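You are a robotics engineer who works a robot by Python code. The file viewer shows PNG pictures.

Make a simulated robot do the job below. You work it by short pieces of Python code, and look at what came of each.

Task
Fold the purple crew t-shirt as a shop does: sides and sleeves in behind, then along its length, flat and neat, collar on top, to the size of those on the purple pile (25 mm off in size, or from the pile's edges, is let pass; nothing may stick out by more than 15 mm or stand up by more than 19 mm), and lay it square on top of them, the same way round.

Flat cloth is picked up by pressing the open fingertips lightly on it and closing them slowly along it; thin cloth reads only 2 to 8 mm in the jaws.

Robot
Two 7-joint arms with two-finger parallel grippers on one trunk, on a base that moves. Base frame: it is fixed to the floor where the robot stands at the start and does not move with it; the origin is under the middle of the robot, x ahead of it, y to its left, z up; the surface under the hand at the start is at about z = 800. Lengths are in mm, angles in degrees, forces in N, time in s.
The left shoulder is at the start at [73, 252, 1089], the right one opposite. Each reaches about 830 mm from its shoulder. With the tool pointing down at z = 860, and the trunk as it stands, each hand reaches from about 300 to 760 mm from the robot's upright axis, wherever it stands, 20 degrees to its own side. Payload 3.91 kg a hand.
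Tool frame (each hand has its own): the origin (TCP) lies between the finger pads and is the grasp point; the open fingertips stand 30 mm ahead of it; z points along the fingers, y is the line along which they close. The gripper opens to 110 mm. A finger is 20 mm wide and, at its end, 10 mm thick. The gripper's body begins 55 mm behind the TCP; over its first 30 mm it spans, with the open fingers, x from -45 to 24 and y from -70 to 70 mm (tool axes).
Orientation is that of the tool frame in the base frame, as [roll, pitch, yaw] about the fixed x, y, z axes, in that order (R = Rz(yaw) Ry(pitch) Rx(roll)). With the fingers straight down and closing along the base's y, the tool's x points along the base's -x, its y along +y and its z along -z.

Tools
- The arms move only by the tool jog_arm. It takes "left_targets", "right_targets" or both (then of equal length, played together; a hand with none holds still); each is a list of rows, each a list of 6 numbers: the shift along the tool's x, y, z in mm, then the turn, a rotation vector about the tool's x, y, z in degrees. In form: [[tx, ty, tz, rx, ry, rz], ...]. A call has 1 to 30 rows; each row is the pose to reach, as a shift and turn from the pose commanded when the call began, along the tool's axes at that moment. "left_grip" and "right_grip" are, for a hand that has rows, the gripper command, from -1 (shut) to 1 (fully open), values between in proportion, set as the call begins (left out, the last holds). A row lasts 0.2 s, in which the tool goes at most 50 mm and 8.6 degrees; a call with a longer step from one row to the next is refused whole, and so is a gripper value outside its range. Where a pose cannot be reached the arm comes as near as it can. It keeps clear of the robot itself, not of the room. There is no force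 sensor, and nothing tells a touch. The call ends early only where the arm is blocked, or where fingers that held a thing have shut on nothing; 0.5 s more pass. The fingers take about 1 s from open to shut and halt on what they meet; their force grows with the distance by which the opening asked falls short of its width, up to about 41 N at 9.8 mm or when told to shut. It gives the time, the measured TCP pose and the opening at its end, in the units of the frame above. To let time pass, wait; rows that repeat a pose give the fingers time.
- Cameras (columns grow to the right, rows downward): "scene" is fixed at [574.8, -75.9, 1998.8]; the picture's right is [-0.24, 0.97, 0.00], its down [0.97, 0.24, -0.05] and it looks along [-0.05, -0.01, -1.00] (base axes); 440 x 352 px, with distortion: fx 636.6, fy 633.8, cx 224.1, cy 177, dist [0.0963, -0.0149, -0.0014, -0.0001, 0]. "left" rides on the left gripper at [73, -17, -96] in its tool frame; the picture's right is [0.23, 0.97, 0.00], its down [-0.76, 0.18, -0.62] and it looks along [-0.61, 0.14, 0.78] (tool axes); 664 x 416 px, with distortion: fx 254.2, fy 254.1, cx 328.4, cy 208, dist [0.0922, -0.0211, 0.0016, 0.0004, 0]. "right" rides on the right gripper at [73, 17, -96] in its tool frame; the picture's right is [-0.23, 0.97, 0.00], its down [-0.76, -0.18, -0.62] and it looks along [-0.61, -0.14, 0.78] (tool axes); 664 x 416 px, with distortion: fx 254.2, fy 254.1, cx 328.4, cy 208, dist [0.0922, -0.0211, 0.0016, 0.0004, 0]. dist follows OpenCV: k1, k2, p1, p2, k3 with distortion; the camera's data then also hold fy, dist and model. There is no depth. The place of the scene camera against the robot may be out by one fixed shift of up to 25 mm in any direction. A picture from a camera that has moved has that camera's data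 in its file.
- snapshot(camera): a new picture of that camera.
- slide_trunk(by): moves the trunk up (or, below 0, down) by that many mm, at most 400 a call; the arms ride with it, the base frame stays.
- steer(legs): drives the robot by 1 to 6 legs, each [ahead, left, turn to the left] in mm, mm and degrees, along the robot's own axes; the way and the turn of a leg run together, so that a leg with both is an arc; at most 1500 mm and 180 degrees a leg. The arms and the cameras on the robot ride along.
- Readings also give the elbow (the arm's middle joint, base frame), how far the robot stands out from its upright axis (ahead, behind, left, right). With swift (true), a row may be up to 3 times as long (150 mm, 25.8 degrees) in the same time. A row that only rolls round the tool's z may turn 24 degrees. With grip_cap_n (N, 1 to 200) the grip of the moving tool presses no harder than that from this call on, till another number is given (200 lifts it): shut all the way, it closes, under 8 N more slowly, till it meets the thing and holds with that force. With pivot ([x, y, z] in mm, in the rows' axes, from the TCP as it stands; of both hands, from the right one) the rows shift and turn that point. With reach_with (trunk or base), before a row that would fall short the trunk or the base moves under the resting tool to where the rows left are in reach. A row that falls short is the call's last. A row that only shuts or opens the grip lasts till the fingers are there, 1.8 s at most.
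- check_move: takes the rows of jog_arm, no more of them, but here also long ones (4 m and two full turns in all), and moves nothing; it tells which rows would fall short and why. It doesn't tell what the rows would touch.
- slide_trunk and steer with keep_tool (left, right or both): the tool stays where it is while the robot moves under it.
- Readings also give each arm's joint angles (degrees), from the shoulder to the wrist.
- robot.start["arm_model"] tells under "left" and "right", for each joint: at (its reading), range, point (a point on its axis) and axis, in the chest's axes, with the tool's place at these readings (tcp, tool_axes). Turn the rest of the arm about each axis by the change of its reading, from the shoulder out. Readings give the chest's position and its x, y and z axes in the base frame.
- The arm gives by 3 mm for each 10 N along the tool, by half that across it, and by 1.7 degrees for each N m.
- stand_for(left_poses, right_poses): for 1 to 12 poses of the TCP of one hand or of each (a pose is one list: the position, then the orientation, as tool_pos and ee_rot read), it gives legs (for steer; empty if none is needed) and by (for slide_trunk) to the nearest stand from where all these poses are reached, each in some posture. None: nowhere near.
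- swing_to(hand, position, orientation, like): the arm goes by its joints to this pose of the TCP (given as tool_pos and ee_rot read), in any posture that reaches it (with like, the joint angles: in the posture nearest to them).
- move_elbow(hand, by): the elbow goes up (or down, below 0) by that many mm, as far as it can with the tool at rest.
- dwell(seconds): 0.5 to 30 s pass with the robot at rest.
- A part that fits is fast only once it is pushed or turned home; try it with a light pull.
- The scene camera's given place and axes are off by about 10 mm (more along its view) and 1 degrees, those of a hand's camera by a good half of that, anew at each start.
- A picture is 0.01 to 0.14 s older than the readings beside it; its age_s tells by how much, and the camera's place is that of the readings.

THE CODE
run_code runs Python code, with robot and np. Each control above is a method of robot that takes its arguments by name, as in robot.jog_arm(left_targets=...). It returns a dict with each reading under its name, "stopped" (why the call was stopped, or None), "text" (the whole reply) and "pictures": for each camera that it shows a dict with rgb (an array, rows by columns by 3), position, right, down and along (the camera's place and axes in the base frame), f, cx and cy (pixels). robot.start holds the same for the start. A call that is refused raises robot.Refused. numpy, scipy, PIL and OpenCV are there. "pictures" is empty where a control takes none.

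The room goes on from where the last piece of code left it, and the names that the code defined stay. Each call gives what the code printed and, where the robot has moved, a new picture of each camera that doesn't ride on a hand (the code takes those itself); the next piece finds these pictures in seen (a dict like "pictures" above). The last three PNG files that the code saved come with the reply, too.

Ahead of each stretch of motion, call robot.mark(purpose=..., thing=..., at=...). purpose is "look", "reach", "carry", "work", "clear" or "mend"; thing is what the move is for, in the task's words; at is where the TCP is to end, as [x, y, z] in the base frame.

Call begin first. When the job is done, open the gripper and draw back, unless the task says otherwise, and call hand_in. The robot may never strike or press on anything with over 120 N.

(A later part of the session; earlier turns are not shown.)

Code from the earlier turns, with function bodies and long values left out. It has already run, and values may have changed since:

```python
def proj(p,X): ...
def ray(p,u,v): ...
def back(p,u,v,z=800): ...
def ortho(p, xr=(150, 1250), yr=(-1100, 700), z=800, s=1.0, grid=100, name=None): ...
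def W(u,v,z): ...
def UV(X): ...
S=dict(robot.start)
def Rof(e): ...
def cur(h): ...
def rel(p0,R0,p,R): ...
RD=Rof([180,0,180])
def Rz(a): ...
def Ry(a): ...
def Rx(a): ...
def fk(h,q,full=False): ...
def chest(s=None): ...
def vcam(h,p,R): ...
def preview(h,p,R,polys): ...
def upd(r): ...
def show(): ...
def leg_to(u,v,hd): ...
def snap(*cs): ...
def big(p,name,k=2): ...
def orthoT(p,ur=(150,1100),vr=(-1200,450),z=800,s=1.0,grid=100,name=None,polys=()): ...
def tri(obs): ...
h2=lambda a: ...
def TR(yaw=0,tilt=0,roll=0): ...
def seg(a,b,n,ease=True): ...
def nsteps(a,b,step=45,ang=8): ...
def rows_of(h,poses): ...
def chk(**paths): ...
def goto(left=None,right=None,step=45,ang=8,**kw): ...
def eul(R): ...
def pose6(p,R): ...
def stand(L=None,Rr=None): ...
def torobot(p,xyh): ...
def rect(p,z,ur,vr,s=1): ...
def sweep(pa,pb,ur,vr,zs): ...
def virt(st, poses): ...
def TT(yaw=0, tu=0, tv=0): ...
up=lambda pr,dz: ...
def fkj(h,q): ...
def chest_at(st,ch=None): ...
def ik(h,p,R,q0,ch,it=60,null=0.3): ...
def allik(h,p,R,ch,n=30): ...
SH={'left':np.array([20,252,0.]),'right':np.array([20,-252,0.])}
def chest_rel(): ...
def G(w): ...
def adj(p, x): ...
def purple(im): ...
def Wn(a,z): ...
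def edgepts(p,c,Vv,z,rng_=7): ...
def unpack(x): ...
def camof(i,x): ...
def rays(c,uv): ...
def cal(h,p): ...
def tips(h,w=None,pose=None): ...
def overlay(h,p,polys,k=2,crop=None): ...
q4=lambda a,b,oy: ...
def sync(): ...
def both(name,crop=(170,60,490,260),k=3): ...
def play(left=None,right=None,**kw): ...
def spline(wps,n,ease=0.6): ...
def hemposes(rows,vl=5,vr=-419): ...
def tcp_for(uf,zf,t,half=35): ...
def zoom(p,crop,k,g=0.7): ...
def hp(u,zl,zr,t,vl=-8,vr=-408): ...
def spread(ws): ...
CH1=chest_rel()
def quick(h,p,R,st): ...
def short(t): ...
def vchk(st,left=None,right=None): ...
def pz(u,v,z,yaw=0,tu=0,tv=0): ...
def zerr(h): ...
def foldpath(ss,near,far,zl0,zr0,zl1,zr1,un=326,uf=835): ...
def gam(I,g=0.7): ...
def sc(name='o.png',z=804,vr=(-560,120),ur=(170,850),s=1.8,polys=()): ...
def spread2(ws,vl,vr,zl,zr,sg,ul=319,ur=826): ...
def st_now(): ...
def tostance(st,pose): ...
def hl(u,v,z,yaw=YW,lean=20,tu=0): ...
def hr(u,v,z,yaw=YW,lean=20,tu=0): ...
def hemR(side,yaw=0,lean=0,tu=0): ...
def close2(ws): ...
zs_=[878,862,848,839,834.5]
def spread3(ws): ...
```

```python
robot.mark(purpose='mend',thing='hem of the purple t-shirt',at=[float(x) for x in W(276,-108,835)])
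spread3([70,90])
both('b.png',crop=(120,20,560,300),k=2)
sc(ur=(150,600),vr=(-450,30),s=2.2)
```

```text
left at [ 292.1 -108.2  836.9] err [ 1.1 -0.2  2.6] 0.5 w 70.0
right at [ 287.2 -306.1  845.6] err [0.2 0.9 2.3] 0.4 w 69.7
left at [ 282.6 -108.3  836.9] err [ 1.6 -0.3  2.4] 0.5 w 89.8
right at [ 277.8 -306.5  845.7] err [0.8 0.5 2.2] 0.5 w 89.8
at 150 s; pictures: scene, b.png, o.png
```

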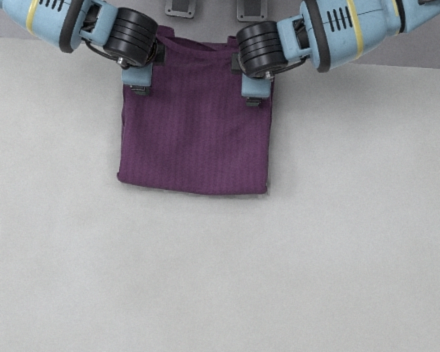

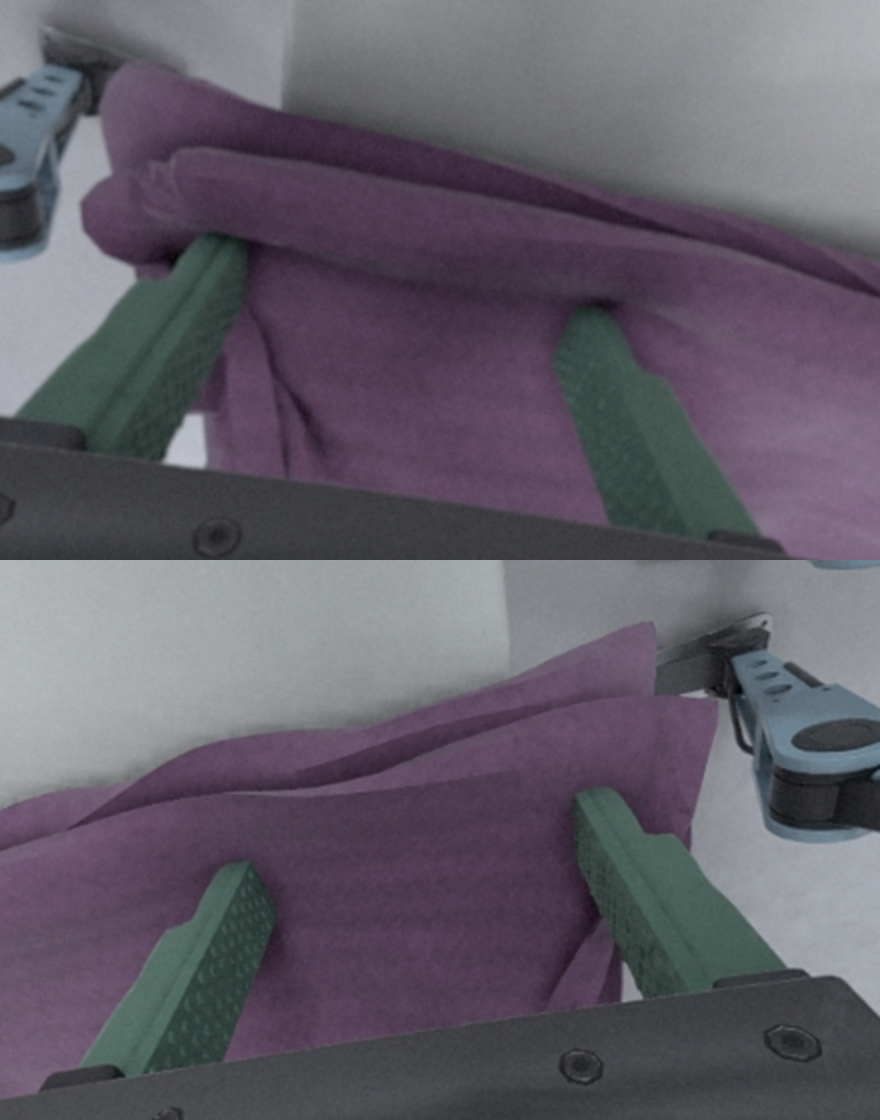

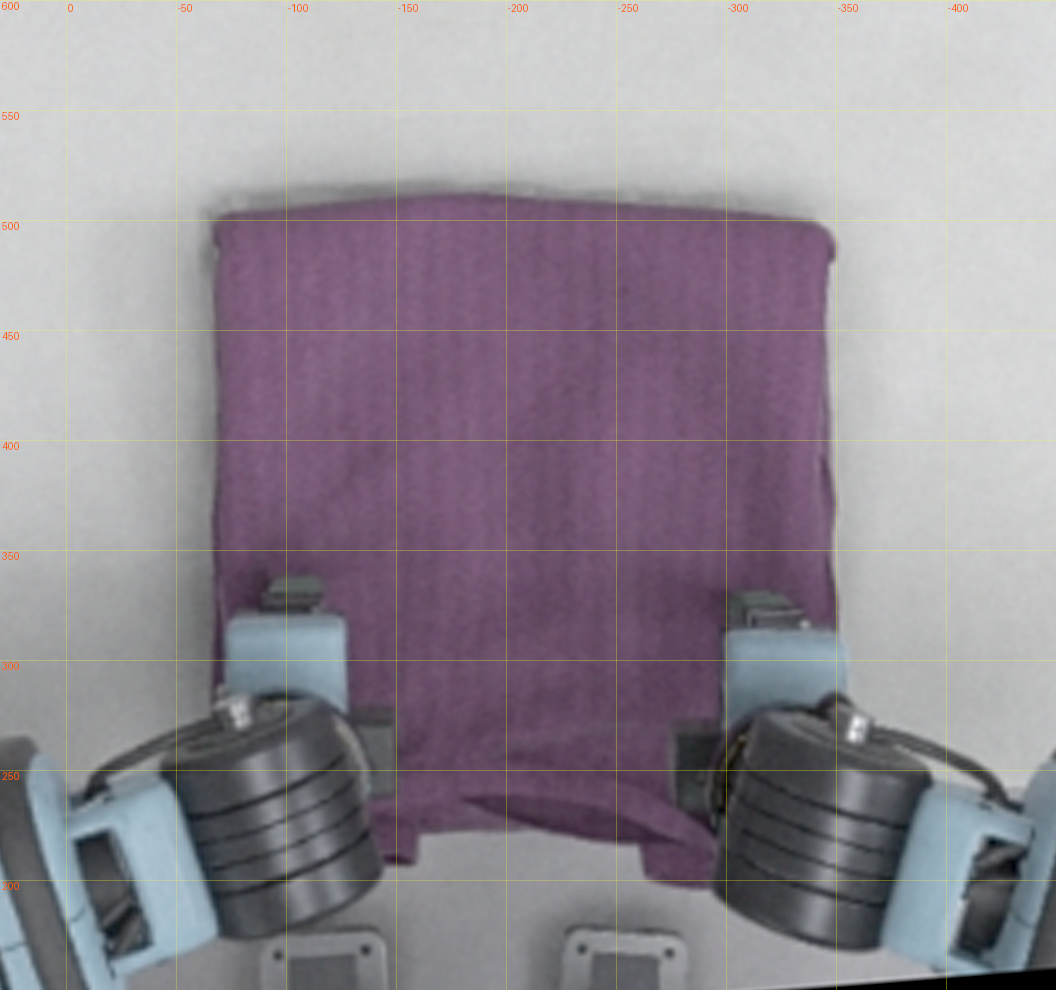

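```python
spread3([108])
both('b.png',crop=(100,20,580,320),k=2)
sc(ur=(150,600),vr=(-450,30),s=2.2)
```

```text
left at [ 272.7 -108.4  836.9] err [ 0.7 -0.4  2.2] 0.5 w 107.8
right at [ 268.4 -306.3  845.9] err [0.4 0.7 2.2] 0.8 w 107.8
at 152 s; pictures: scene, b.png, o.png
```

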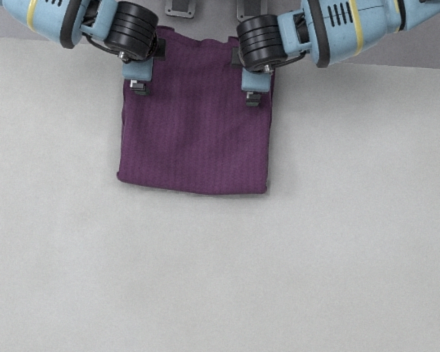

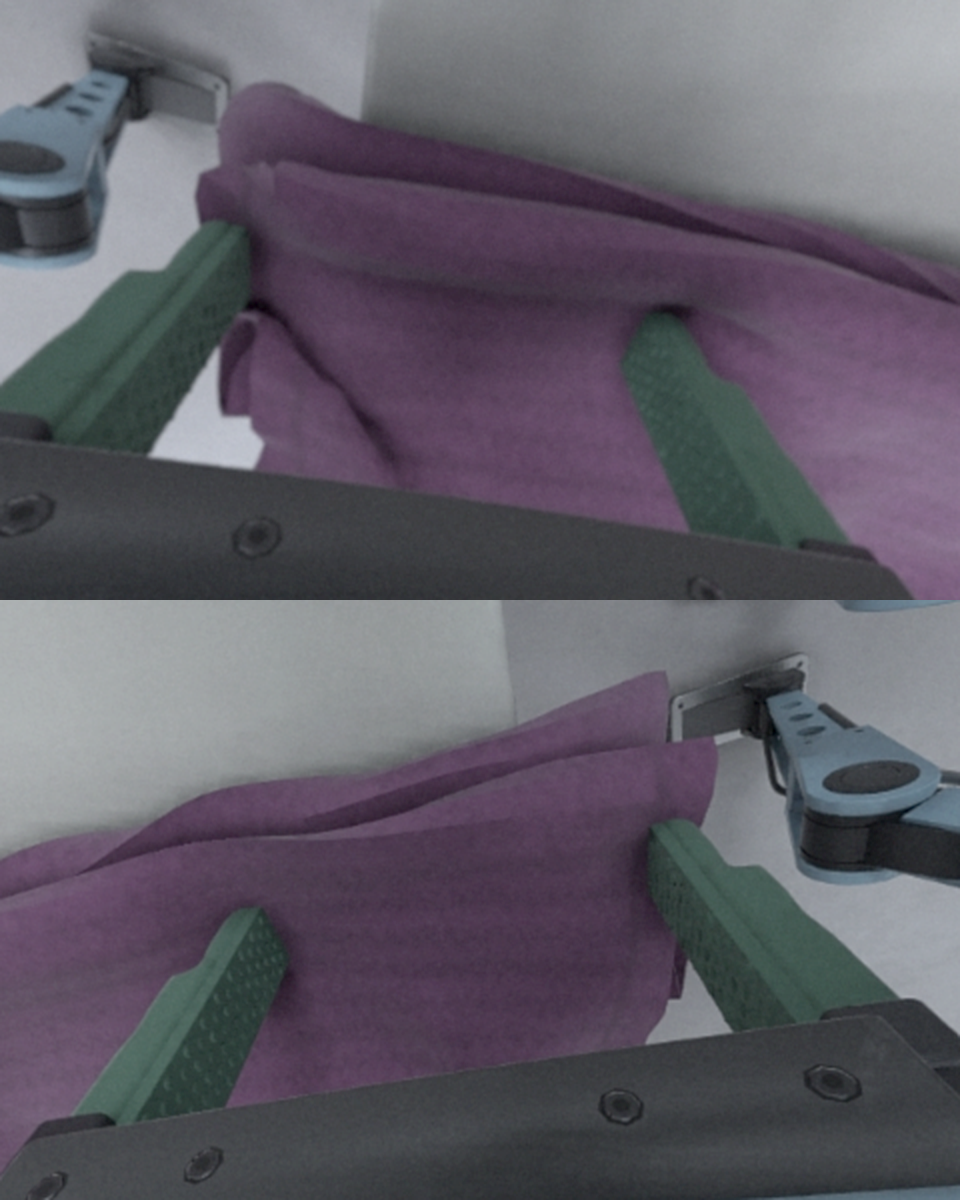

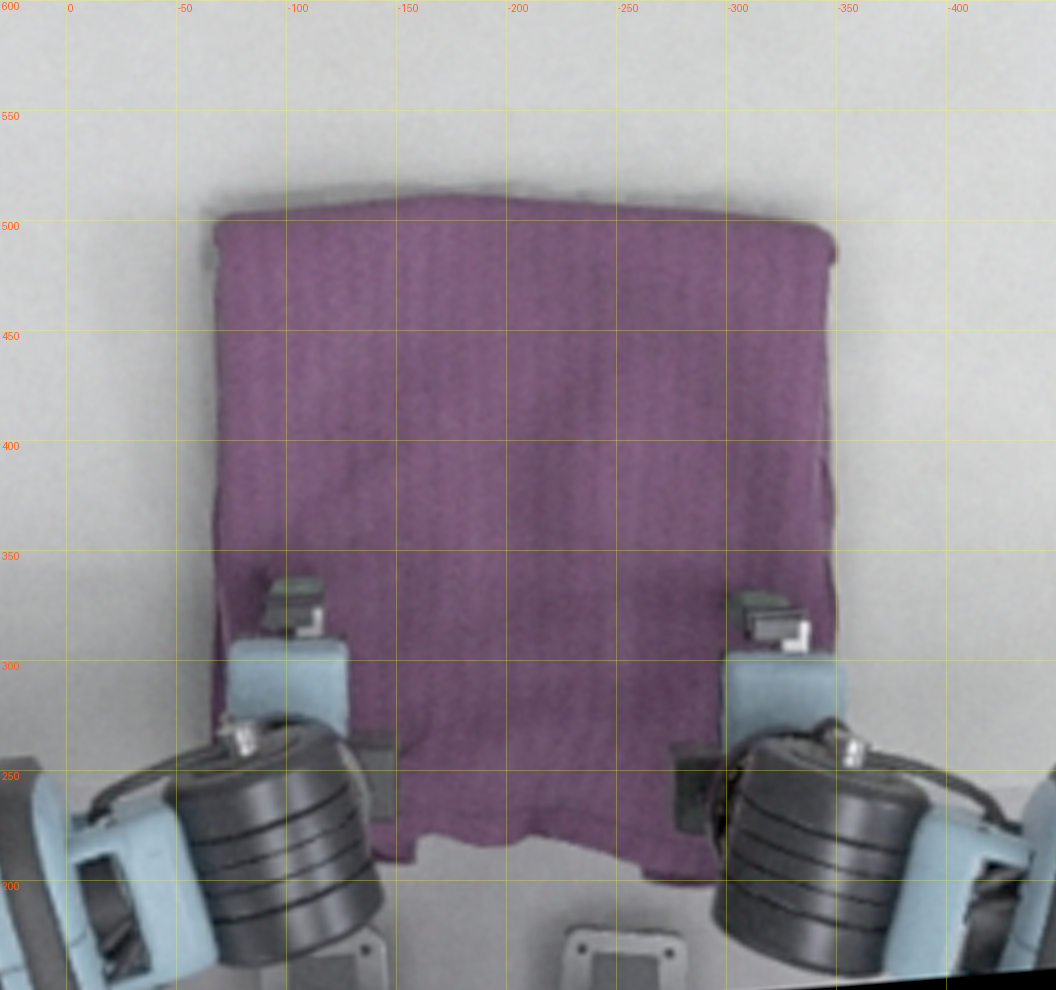

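```python
VC=-209
def pair(u,w,z,tu,yaw=0,lean=0,du=0):
    return hl(u,VC+w,z,yaw,lean,tu),hr(u+du,VC-w,z+8,yaw,lean,tu)
wp=[(272,100,834.7,-1.5),(268,100,862,3),(215,105,885,35),(160,110,850,70),(140,115,800,95),(204,110,795,100)]
P_=[pair(*w) for w in spline(wp,24)]
print(short(chk(left=[p[0] for p in P_],right=[p[1] for p in P_])))
st=st_now(); ch=chest_at(st,CH1); print(st,ch[0],S['chest_position'] if 'chest_position' in S else [k for k in S])
for h,i in[('left',0),('right',1)]:
    q=np.array(S[h+'_joint_angles'] if h+'_joint_angles' in S else [S[k] for k in S if h in k and 'joint' in k][0])
    for k,p in enumerate(P_):
        q,e,m,pts=ik(h,*p[i],q,ch,it=30)
        if k%3==2: print(h,k,q.round(0),round(e,1),round(m),UV(pts[3]).round(0))
```

```text
ok
(np.float64(-162.33112100944007), np.float64(-206.60263103798684), 0.40000000000000036) [ -97.22669954 -223.30230806 1201.8       ] ['stopped', 'text', 'time_s', 'left_tool_pos', 'left_ee_rot', 'left_grip_width', 'left_joint angles', 'left_elbow', 'right_tool_pos', 'right_ee_rot', 'right_grip_width', 'right_joint angles', 'right_elbow', 'trunk travel left (down, up)', 'robot x, y, heading', 'stands out', 'chest position', 'chest axes', 'pictures', 'arm_model', "left joints allow a turn about the tool's z of", "right joints allow a turn about the tool's z of"]
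left 2 [ 93.  28. -95. 105.  70. -81. -11.] 0.0 34 [ 176.  182. 1103.]
left 5 [ 94.  31. -98. 118.  56. -83.   1.] 0.0 26 [ 171.  196. 1108.]
left 8 [  87.   31. -103.  134.   22.  -97.   15.] 0.0 10 [ 155.  197. 1069.]
left 11 [ 24.  29. -67. 134. -41. -85. -24.] 0.0 10 [-84. 186. 892.]
left 14 [  3.  25. -56. 118. -84. -59.  -2.] 0.0 26 [-196.  167.  893.]
left 17 [   8.   26.  -62.  103. -103.  -68.   19.] 0.0 41 [-170.  168.  888.]
left 20 [  13.   24.  -64.   98. -103.  -69.   22.] 0.0 46 [-143.  161.  881.]
left 23 [  18.   23.  -63.   95. -101.  -67.   23.] 0.0 46 [-118.  153.  878.]
right 2 [ 94.  31. -95. 108.  71. -81. -11.] 0.0 34 [ 176. -600. 1109.]
right 5 [ 95.  34. -97. 121.  56. -83.   1.] 0.0 23 [ 170. -614. 1115.]
right 8 [  88.   34. -103.  137.   22.  -97.   15.] 0.0 7 [ 155. -615. 1076.]
right 11 [ 24.  31. -66. 137. -40. -87. -24.] 0.0 7 [ -79. -605.  898.]
right 14 [  1.  27. -54. 121. -83. -59.  -3.] 0.0 23 [-196. -585.  898.]
right 17 [   6.   27.  -61.  106. -103.  -67.   18.] 0.0 38 [-172. -586.  893.]
right 20 [  12.   26.  -62.  101. -103.  -68.   21.] 0.0 43 [-145. -579.  886.]
right 23 [  16.   25.  -62.   98. -100.  -67.   22.] 0.0 46 [-120. -572.  882.]
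at 153 s; pictures: scene
```

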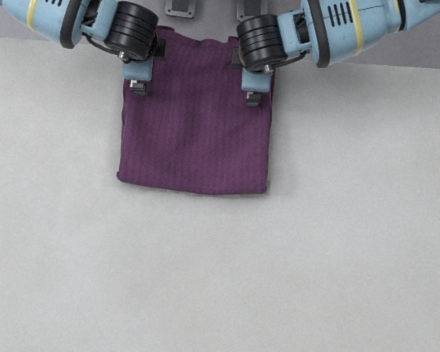

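```python
wp=[(272,100,834.7,-1.5),(268,100,862,3),(225,105,878,28),(190,110,868,50)]
P_=[pair(*w) for w in spline(wp,10)]
robot.mark(purpose='reach',thing='collar end of the purple t-shirt',at=[float(x) for x in P_[-1][0][0]])
play(left=[p[0] for p in P_],right=[p[1] for p in P_])
Q=both('b.png',crop=(0,0,664,416),k=2)
sc(ur=(150,600),vr=(-450,30),s=2.2)
```

```text
Traceback (most recent call last):
  File "code85", line 4, in <module>
    play(left=[p[0] for p in P_],right=[p[1] for p in P_])
    ~~~~^^^^^^^^^^^^^^^^^^^^^^^^^^^^^^^^^^^^^^^^^^^^^^^^^^
  File "code25", line 4, in play
    r=upd(robot.jog_arm(**{h+'_targets':rows_of(h,ps) for h,ps in paths.items()},**kw))
          ~~~~~~~~~~~~~^^^^^^^^^^^^^^^^^^^^^^^^^^^^^^^^^^^^^^^^^^^^^^^^^^^^^^^^^^^^^^^
Refused: row 6 steps farther than a row can; nothing moved
at 153 s; pictures: scene
```

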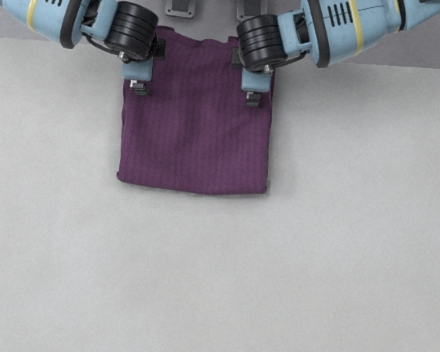

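```python
def pplay(P_,**kw): return play(left=[p[0] for p in P_],right=[p[1] for p in P_],**kw)
def fit(wp,f,step=45,ang=8,nmin=2,ease=0.6):
    for n in range(nmin,31):
        P_=[f(*w) for w in spline(wp,n,ease)]; ok=True
        for i in range(2):
            q=[f(*wp[0])[i]]+[p[i] for p in P_]
            for a,b in zip(q,q[1:]):
                if np.linalg.norm(a[0]-b[0])>step or np.degrees((a[1].inv()*b[1]).magnitude())>ang: ok=False
        if ok: return P_
    raise Exception('too long')
P_=fit(wp,pair); print(len(P_))
pplay(P_)
Q=both('b.png',crop=(0,0,664,416),k=2)
sc(ur=(150,600),vr=(-450,30),s=2.2)
```

```text
12
left at [190.5 -98.6 867.8] err [ 0.5  0.4 -0.2] 0.1 w 107.8
right at [ 189.9 -319.2  876.3] err [-0.1 -0.2  0.3] 0.2 w 107.8
at 155 s; pictures: scene, b.png, o.png
```

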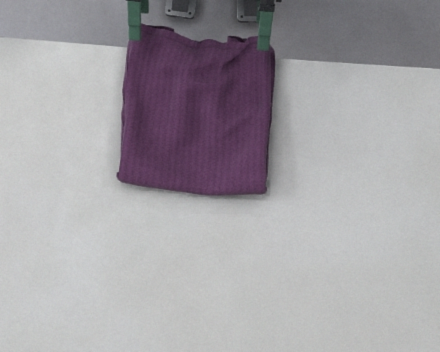

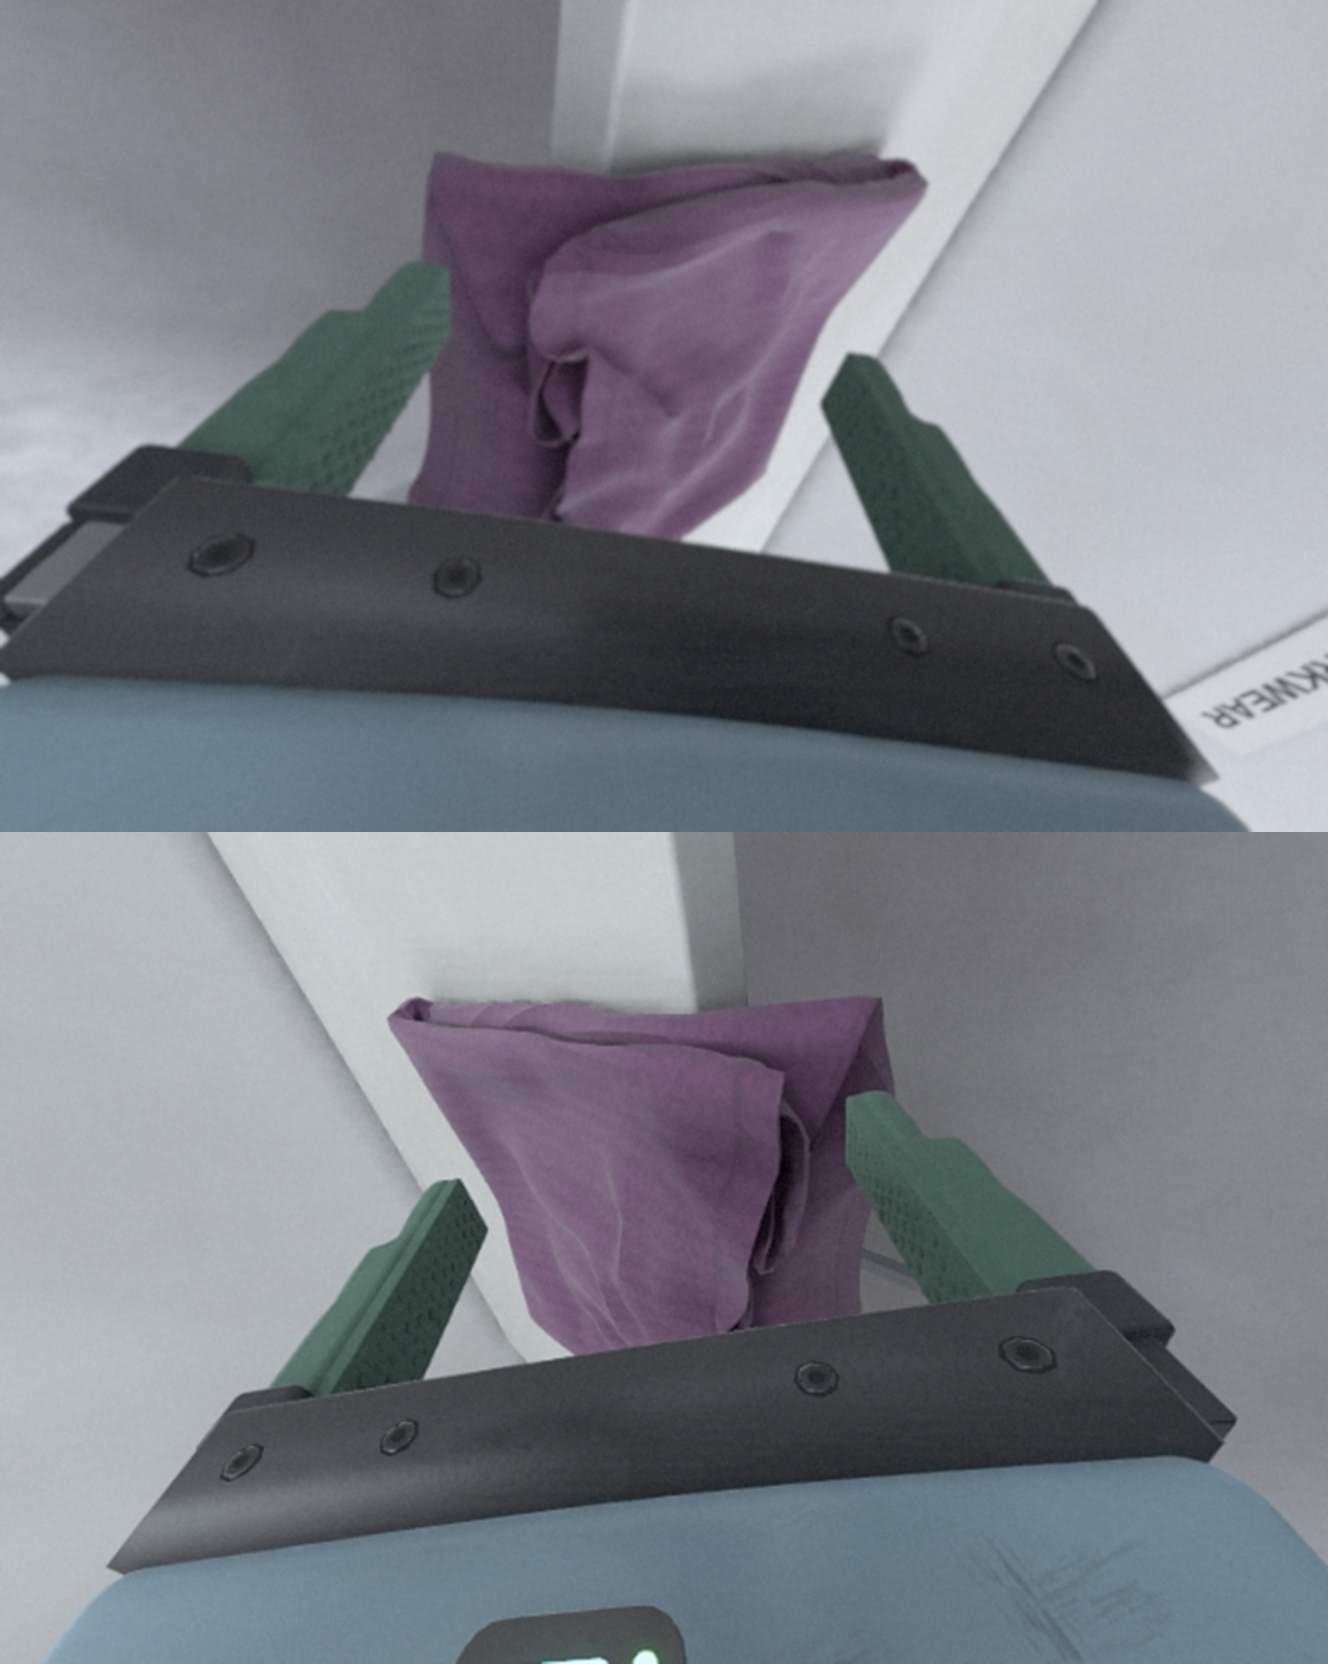

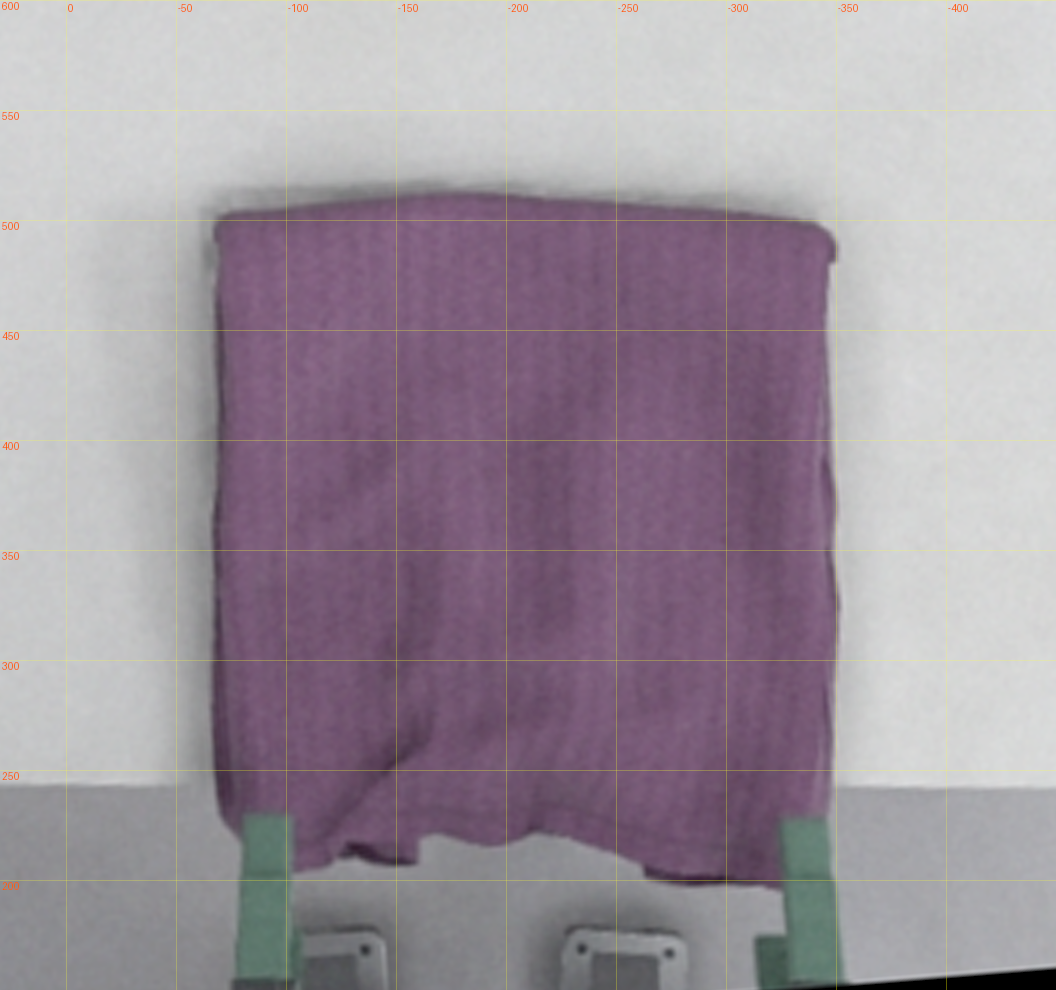

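```python
QA=Q
both('b.png',crop=(180,50,480,270),k=4)
```

```text
at 155 s; pictures: b.png
```

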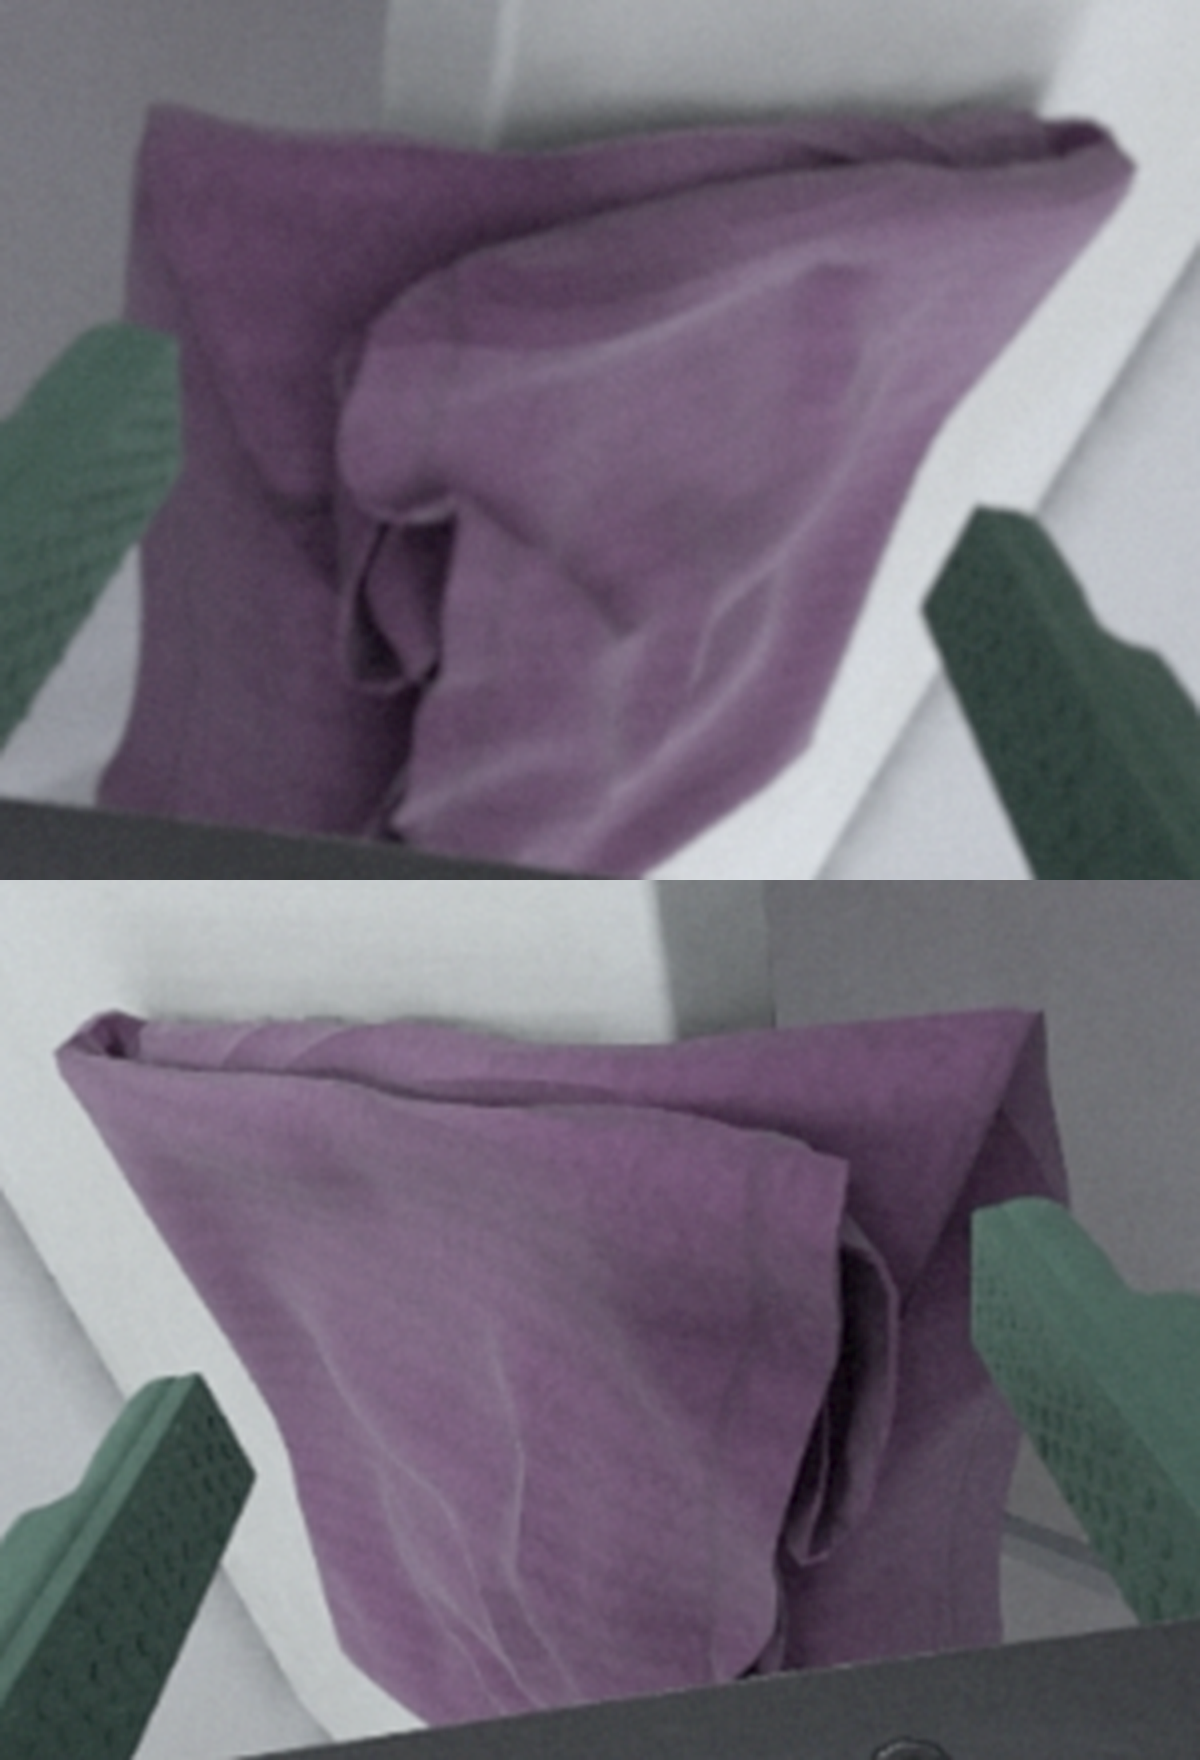

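```python
wp=[(190,110,868,50),(150,105,835,76),(128,100,772,106)]
P_=fit(wp,pair); print(len(P_))
print(short(chk(left=[p[0] for p in P_],right=[p[1] for p in P_])))
robot.mark(purpose='reach',thing='collar end of the purple t-shirt',at=[float(x) for x in P_[-1][0][0]])
pplay(P_)
QB=both('b.png',crop=(150,40,510,280),k=3)
show()
```

```text
10
ok
left at [ 127.8 -108.6  772.4] err [-0.2  0.4  0.4] 0.3 w 107.8
right at [ 127.7 -308.8  780.3] err [-0.3  0.2  0.3] 0.2 w 107.8
t 158.0 base [-125.2, -231.0, 10.1] uv [-162. -207.] chest [-96.5, -227.0, 1202.1] [0.9245, 0.1617, -0.3453] out [350.0, 280.0, 420.0, 430.0]
left uvz [ 127.8 -108.6  772.4] [74.1, 0.3, 99.8] w 107.8 q [43.5, 20.9, -113.3, 87.8, -81.8, -110.1, 26.3]
right uvz [ 127.7 -308.8  780.3] [-74.1, 0.2, -80.4] w 107.8 q [45.6, 21.5, -115.7, 90.3, -80.5, -112.3, 25.2]
at 158 s; pictures: scene, b.png
```

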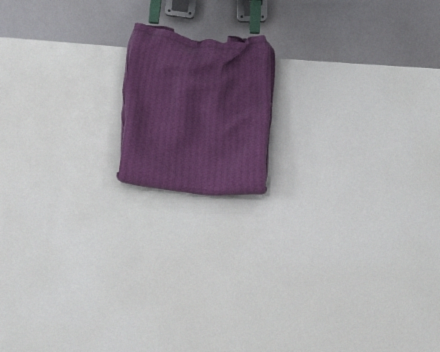

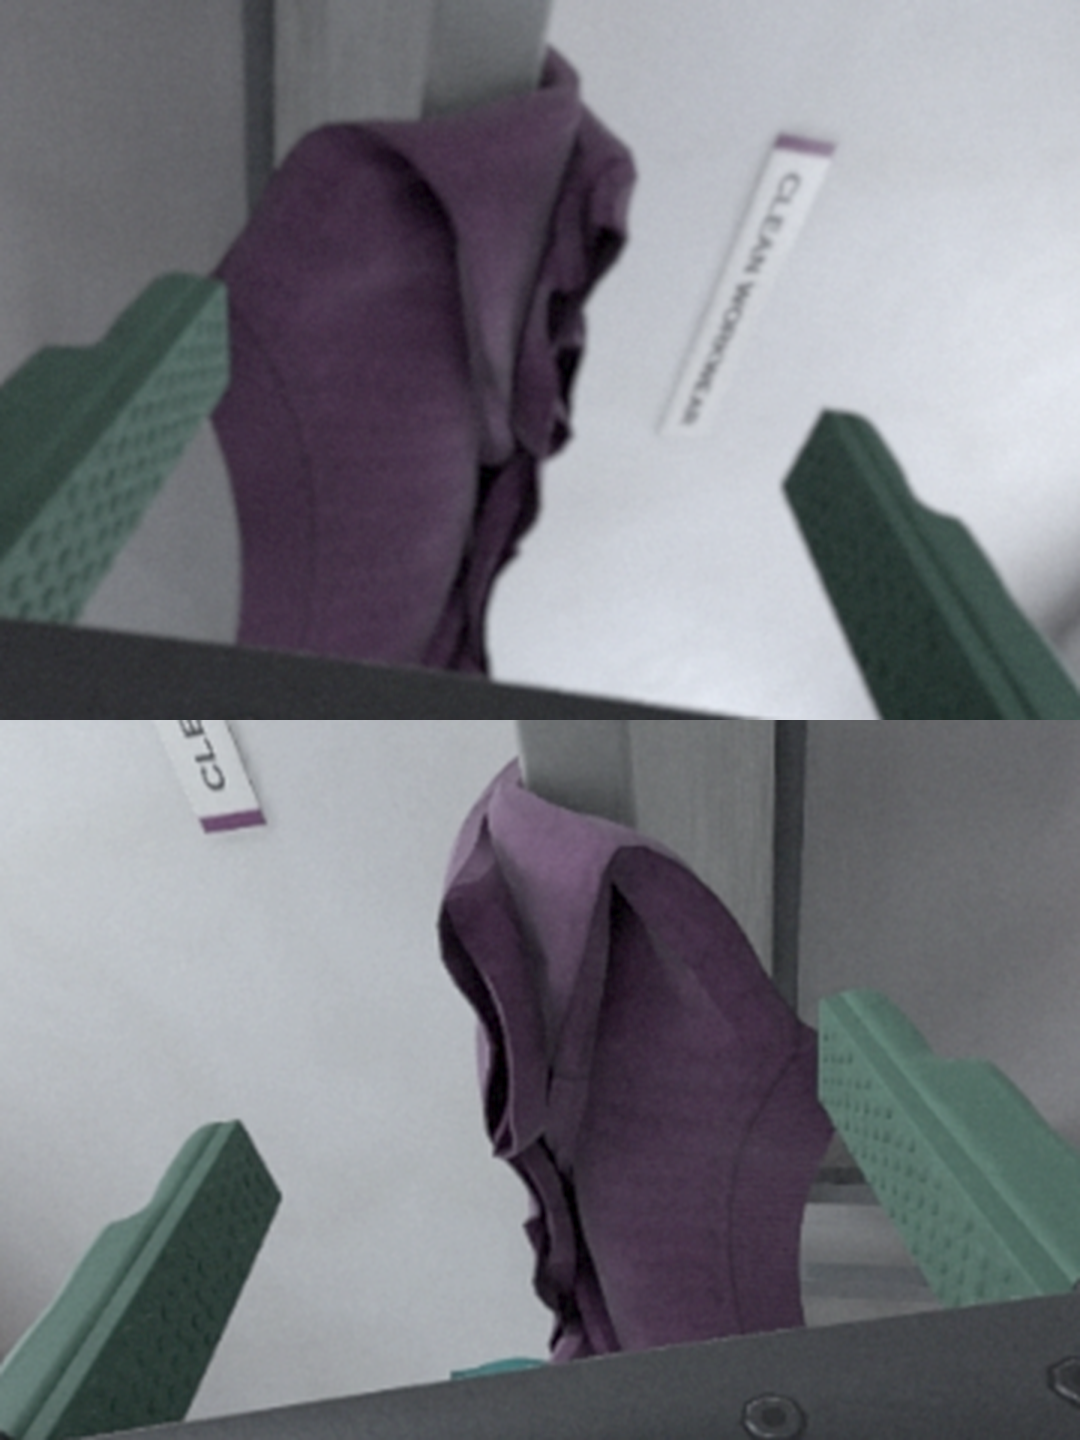

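```python
A={h:cal(h,QA[h]) for h in['left','right']}; B={h:cal(h,QB[h]) for h in['left','right']}
def t2(h,a,b,name):
    X,e=tri([(A[h],*a),(B[h],*b)]); print(h,name,UV(X).round(1),e); return X
t2('right',(440.5,83),(356.7,82.7),'shoulder corner')
t2('right',(392,120),(298.3,100),'hem corner')
t2('right',(381.3,221.3),(315.7,185),'flap')
t2('left',(218.8,75.8),(260,81.7),'shoulder corner')
t2('left',(180+370/4,50+688/4),(150+550/3,40+458/3),'flap')
def onu(c,px,u):
    d=UV(ray(c,*px)); o=UV(c['position']); return (o+d*(u-o[0])/d[0]).round(1)
def onv(c,px,v):
    d=UV(ray(c,*px)); o=UV(c['position']); return (o+d*(v-o[1])/d[1]).round(1)
# table edge lines (constant u,z): intersect the planes from both views
def edge(h,a,b):
    M=[];r=[]
    for c,px in[(A[h],a),(B[h],b)]:
        d=UV(ray(c,*px)); o=UV(c['position']); n=np.array([d[2],-d[0]]); M.append(n); r.append(n@o[[0,2]])
    return np.linalg.solve(M,r).round(1)
print('L top',edge('left',(180+505/4,50+50/4),(150+548/3,40+10/3)),'bot',edge('left',(180+385/4,50+50/4),(150+428/3,40+40/3)))
print('R top',edge('right',(180+665/4,50+70/4),(150+520/3,40+20/3)),'bot',edge('right',(180+770/4,50+70/4),(150+632/3,40+30/3)))
for px in[(430,130),(290,145),(250,220),(215,280),(215,420),(240,550),(240,640)]:
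    print('L',px,onu(B['left'],(150+px[0]/3,40+px[1]/3),215),onu(B['left'],(150+px[0]/3,40+px[1]/3),225))
for px in[(690,870),(750,950),(810,1025),(830,1135),(800,1230),(800,1320)]:
    print('R',px,onu(B['right'],(150+px[0]/3,40+(px[1]-720)/3),215),onu(B['right'],(150+px[0]/3,40+(px[1]-720)/3),225))
for u in[260,280,300,320]: print(u,onu(B['left'],(150+275/3,40+50/3),u),onu(B['right'],(150+775/3,40+50/3),u))
```

```text
right shoulder corner [ 195.1 -339.5  770.8] [3.5, 3.8]
right hem corner [ 198.4 -334.5  811.5] [4.5, 4.1]
right flap [ 206.1 -261.4  823.3] [3.8, 3.2]
left shoulder corner [213.  -81.6 747.6] [1.3, 1.4]
left flap [ 209.5 -162.2  816. ] [0.6, 0.5]
L top [240.7 797.4] bot [240.8 770.9]
R top [241.4 800.7] bot [243.1 775.5]
L (430, 130) [215.  -80.2 768.4] [225.  -82.8 770.6]
L (290, 145) [215.  -88.1 740.3] [225.  -91.1 740.9]
L (250, 220) [ 215.  -104.8  732.5] [ 225.  -108.7  732.6]
L (215, 280) [ 215.  -119.4  725.2] [ 225.  -124.2  724.9]
L (215, 420) [ 215.  -157.6  724.2] [ 225.  -164.5  723.8]
L (240, 550) [ 215.  -203.7  730. ] [ 225.  -213.3  729.9]
L (240, 640) [ 215.  -244.3  730.2] [ 225.  -256.1  730.2]
R (690, 870) [ 215.  -329.7  760.8] [ 225.  -326.9  762.3]
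R (750, 950) [ 215.  -310.8  749.4] [ 225.  -306.9  750.3]
R (810, 1025) [ 215.  -291.2  737. ] [ 225.  -286.1  737.2]
R (830, 1135) [ 215.  -260.   732.5] [ 225.  -253.2  732.5]
R (800, 1230) [ 215.  -227.8  740.4] [ 225.  -219.2  740.8]
R (800, 1320) [ 215.  -190.4  741.4] [ 225.  -179.7  741.8]
260 [260.  -81.1 739. ] [ 260.  -335.6  745.6]
280 [280.  -85.3 739.8] [ 280.  -331.6  746.7]
300 [300.  -89.5 740.5] [ 300.  -327.6  747.7]
320 [320.  -93.7 741.3] [ 320.  -323.6  748.8]
at 158 s; pictures: none, as the robot has not moved
```

```python
print(SH, CH1)
def lay(u,v,z,tu,phi=91.5,psi=(0,0),w=100):
    # (u,v,z): midpoint between the two fingertip centres; tu: pitch in the packet frame; phi: packet frame yaw
    out=[]
    for side,ps in zip((1,-1),psi):
        R=Rz(9.7+phi)*Ry(-tu)*Rx(-ps)*Rz(-side*90)*RD
        tip=W(u,v,z)+Rz(9.7+phi).apply([0,side*w,0])
        out.append((tip-R.apply([0,0,30])+[0,0,0 if side==1 else 7],R))
    return out
for ps in (0,20):
    a=lay(233,-209,800,90,0,(ps,ps)); print([ (UV(p).round(),UV(R.apply([0,0,1])).round(2),UV(R.apply([1,0,0])).round(2)) for p,R in a])
    a=lay(430,-760,862,-55,91.5,(ps,ps)); print([ (UV(p).round(),UV(R.apply([0,0,1])).round(2),UV(R.apply([1,0,0])).round(2)) for p,R in a])
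```

```text
{'left': array([ 20., 252.,   0.]), 'right': array([  20., -252.,    0.])} (array([  28.88972229,    2.67281607, 1201.8       ]), array([[ 0.93825152,  0.00012557,  0.34603636],
       [-0.00011444,  0.99996862, -0.00009514],
       [-0.346     ,  0.0001    ,  0.9382    ]]))
[(array([ 203., -109.,  800.]), array([1., 0., 0.]), array([-0.,  1.,  0.])), (array([ 203., -309.,  807.]), array([ 1.,  0., -0.]), array([ 0., -1., -0.]))]
[(array([ 329., -738.,  879.]), array([ 0.02, -0.82, -0.57]), array([-1.  , -0.03,  0.  ])), (array([ 529., -733.,  886.]), array([ 0.02, -0.82, -0.57]), array([1.  , 0.03, 0.  ]))]
[(array([205., -99., 800.]), array([ 0.94, -0.34, -0.  ]), array([ 0.34,  0.94, -0.  ])), (array([ 205., -299.,  807.]), array([ 0.94, -0.34, -0.  ]), array([-0.34, -0.94, -0.  ]))]
[(array([ 319., -740.,  878.]), array([ 0.36, -0.76, -0.54]), array([-0.93, -0.3 , -0.2 ])), (array([ 519., -735.,  885.]), array([ 0.36, -0.76, -0.54]), array([0.93, 0.3 , 0.2 ]))]
at 158 s; pictures: none, as the robot has not moved
```

```python
import itertools,time
def laypath(tu0,tu1,psi):
    pts=[(-1040,1150,tu0),(-1000,1085,tu0+(tu1-tu0)*.25),(-900,1005,tu0+(tu1-tu0)*.6),(-760,862,tu1),(-680,865,tu1)]
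    return [lay(439+(v+1035)*(-9/335),v,z,tu,91.5,psi) for v,z,tu in pts]
def score(st,P_,dz=0):
    ch=chest_at(st,(CH1[0]+[0,0,dz],CH1[1])); worst=99; info=[]
    for i,h in enumerate(['left','right']):
        for p in P_:
            d,w=quick(h,*p[i],st)
            if d>640 or d<260: return -99,None
    for i,h in enumerate(['left','right']):
        q=np.array([90,26,-90,95,70,-84,-20+(-45 if h=='left' else 45)*0.]); mm=99;qs=[]
        for k,p in enumerate(P_):
            q,e,m,pts=ik(h,*p[i],q,ch,it=50 if k==0 else 28)
            if e>2: return -e,None
            mm=min(mm,m); qs.append((q.round(),Rz(-(9.7+st[2])).apply(pts[3]-W(st[0],st[1],0)).round(),Rz(-(9.7+st[2])).apply(pts[5]-W(st[0],st[1],0)).round()))
        info.append((mm,qs)); worst=min(worst,mm)
    return worst,info
t0=time.time(); res=[]
for psi in [(0,0),(20,20)]:
  for tu0,tu1 in[(0,-45),(-30,-45)]:
    P_=laypath(tu0,tu1,psi)
    for H in[0,20,40]:
        for u in[40,100,160]:
            for v in range(-1100,-600,60):
                s,info=score((u,v,H),P_)
                if s>0: res.append((round(s),psi,tu0,tu1,(u,v,H),info))
print(time.time()-t0,len(res))
res.sort(key=lambda r:-r[0])
for r in res[:25]: print(r[:5],[round(x[0]) for x in r[5]])
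```

```text
0.5955367088317871 0
at 158 s; pictures: none, as the robot has not moved
```

```python
P_=laypath(0,-45,(0,0))
for st in[(100,-700,0),(100,-800,0),(160,-900,20),(160,-1000,40)]:
    print(st)
    for i,h in enumerate(['left','right']):
        print('  ',h,[(round(quick(h,*p[i],st)[0]),quick(h,*p[i],st)[1].round().tolist()) for p in P_])
ch=chest_at((100,-750,0),CH1)
for i,h in enumerate(['left','right']):
    for p in P_:
        print(h,[(o[0].round().tolist(),round(o[1]),UV(o[2]).round().tolist()) for o in allik(h,*p[i],ch,20)][:3])
```

```text
(100, -700, 0)
   left [(651, [239.0, -343.0, 1370.0]), (558, [237.0, -260.0, 1301.0]), (403, [233.0, -103.0, 1201.0]), (300, [228.0, 93.0, 1018.0]), (262, [225.0, 173.0, 1021.0])]
   right [(441, [439.0, -337.0, 1377.0]), (405, [437.0, -254.0, 1308.0]), (414, [433.0, -98.0, 1208.0]), (542, [428.0, 98.0, 1025.0]), (594, [425.0, 178.0, 1028.0])]
(100, -800, 0)
   left [(561, [239.0, -243.0, 1370.0]), (468, [237.0, -160.0, 1301.0]), (317, [233.0, -3.0, 1201.0]), (260, [228.0, 193.0, 1018.0]), (250, [225.0, 273.0, 1021.0])]
   right [(432, [439.0, -237.0, 1377.0]), (416, [437.0, -154.0, 1308.0]), (460, [433.0, 2.0, 1208.0]), (611, [428.0, 198.0, 1025.0]), (670, [425.0, 278.0, 1028.0])]
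(160, -900, 20)
   left [(488, [120.0, -195.0, 1370.0]), (398, [146.0, -117.0, 1301.0]), (267, [196.0, 32.0, 1201.0]), (277, [258.0, 218.0, 1018.0]), (295, [283.0, 294.0, 1021.0])]
   right [(319, [309.0, -259.0, 1377.0]), (317, [336.0, -180.0, 1308.0]), (402, [385.0, -31.0, 1208.0]), (593, [447.0, 154.0, 1025.0]), (662, [473.0, 230.0, 1028.0])]
(160, -1000, 40)
   left [(443, [110.0, -148.0, 1370.0]), (372, [161.0, -83.0, 1301.0]), (301, [259.0, 40.0, 1201.0]), (382, [381.0, 193.0, 1018.0]), (421, [431.0, 256.0, 1021.0])]
   right [(286, [266.0, -272.0, 1377.0]), (296, [318.0, -207.0, 1308.0]), (403, [416.0, -84.0, 1208.0]), (608, [537.0, 69.0, 1025.0]), (681, [587.0, 131.0, 1028.0])]
left []
left []
left [([106.0, -1.0, -86.0, 123.0, 72.0, -74.0, 127.0], 21, [479.0, -533.0, 1170.0])]
left [([49.0, 39.0, -73.0, 140.0, -138.0, 60.0, -93.0], 4, [288.0, -307.0, 958.0]), ([33.0, 33.0, -57.0, 140.0, 43.0, -71.0, 76.0], 4, [230.0, -333.0, 915.0])]
left []
right [([138.0, 55.0, -94.0, 106.0, -69.0, 104.0, 51.0], 11, [338.0, -1256.0, 1294.0]), ([135.0, 55.0, -90.0, 106.0, 110.0, -106.0, -128.0], 9, [342.0, -1256.0, 1284.0]), ([-3.0, 141.0, 31.0, 106.0, -46.0, 76.0, 34.0], 6, [279.0, -1195.0, 1432.0])]
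right [([136.0, 46.0, -102.0, 112.0, -76.0, 100.0, 62.0], 15, [378.0, -1219.0, 1298.0]), ([134.0, 46.0, -99.0, 112.0, 103.0, -102.0, -117.0], 13, [380.0, -1220.0, 1290.0]), ([-26.0, 140.0, 55.0, 112.0, -67.0, 85.0, 57.0], 7, [354.0, -1195.0, 1370.0])]
right [([130.0, 19.0, -111.0, 106.0, 100.0, -99.0, -101.0], 16, [455.0, -1083.0, 1295.0]), ([130.0, 20.0, -110.0, 106.0, -80.0, 99.0, 79.0], 16, [456.0, -1084.0, 1292.0])]
right [([104.0, -17.0, -117.0, 64.0, 88.0, -110.0, -100.0], 5, [454.0, -874.0, 1150.0]), ([106.0, -18.0, -118.0, 64.0, -90.0, 108.0, 80.0], 5, [454.0, -871.0, 1156.0])]
right []
at 158 s; pictures: none, as the robot has not moved
```

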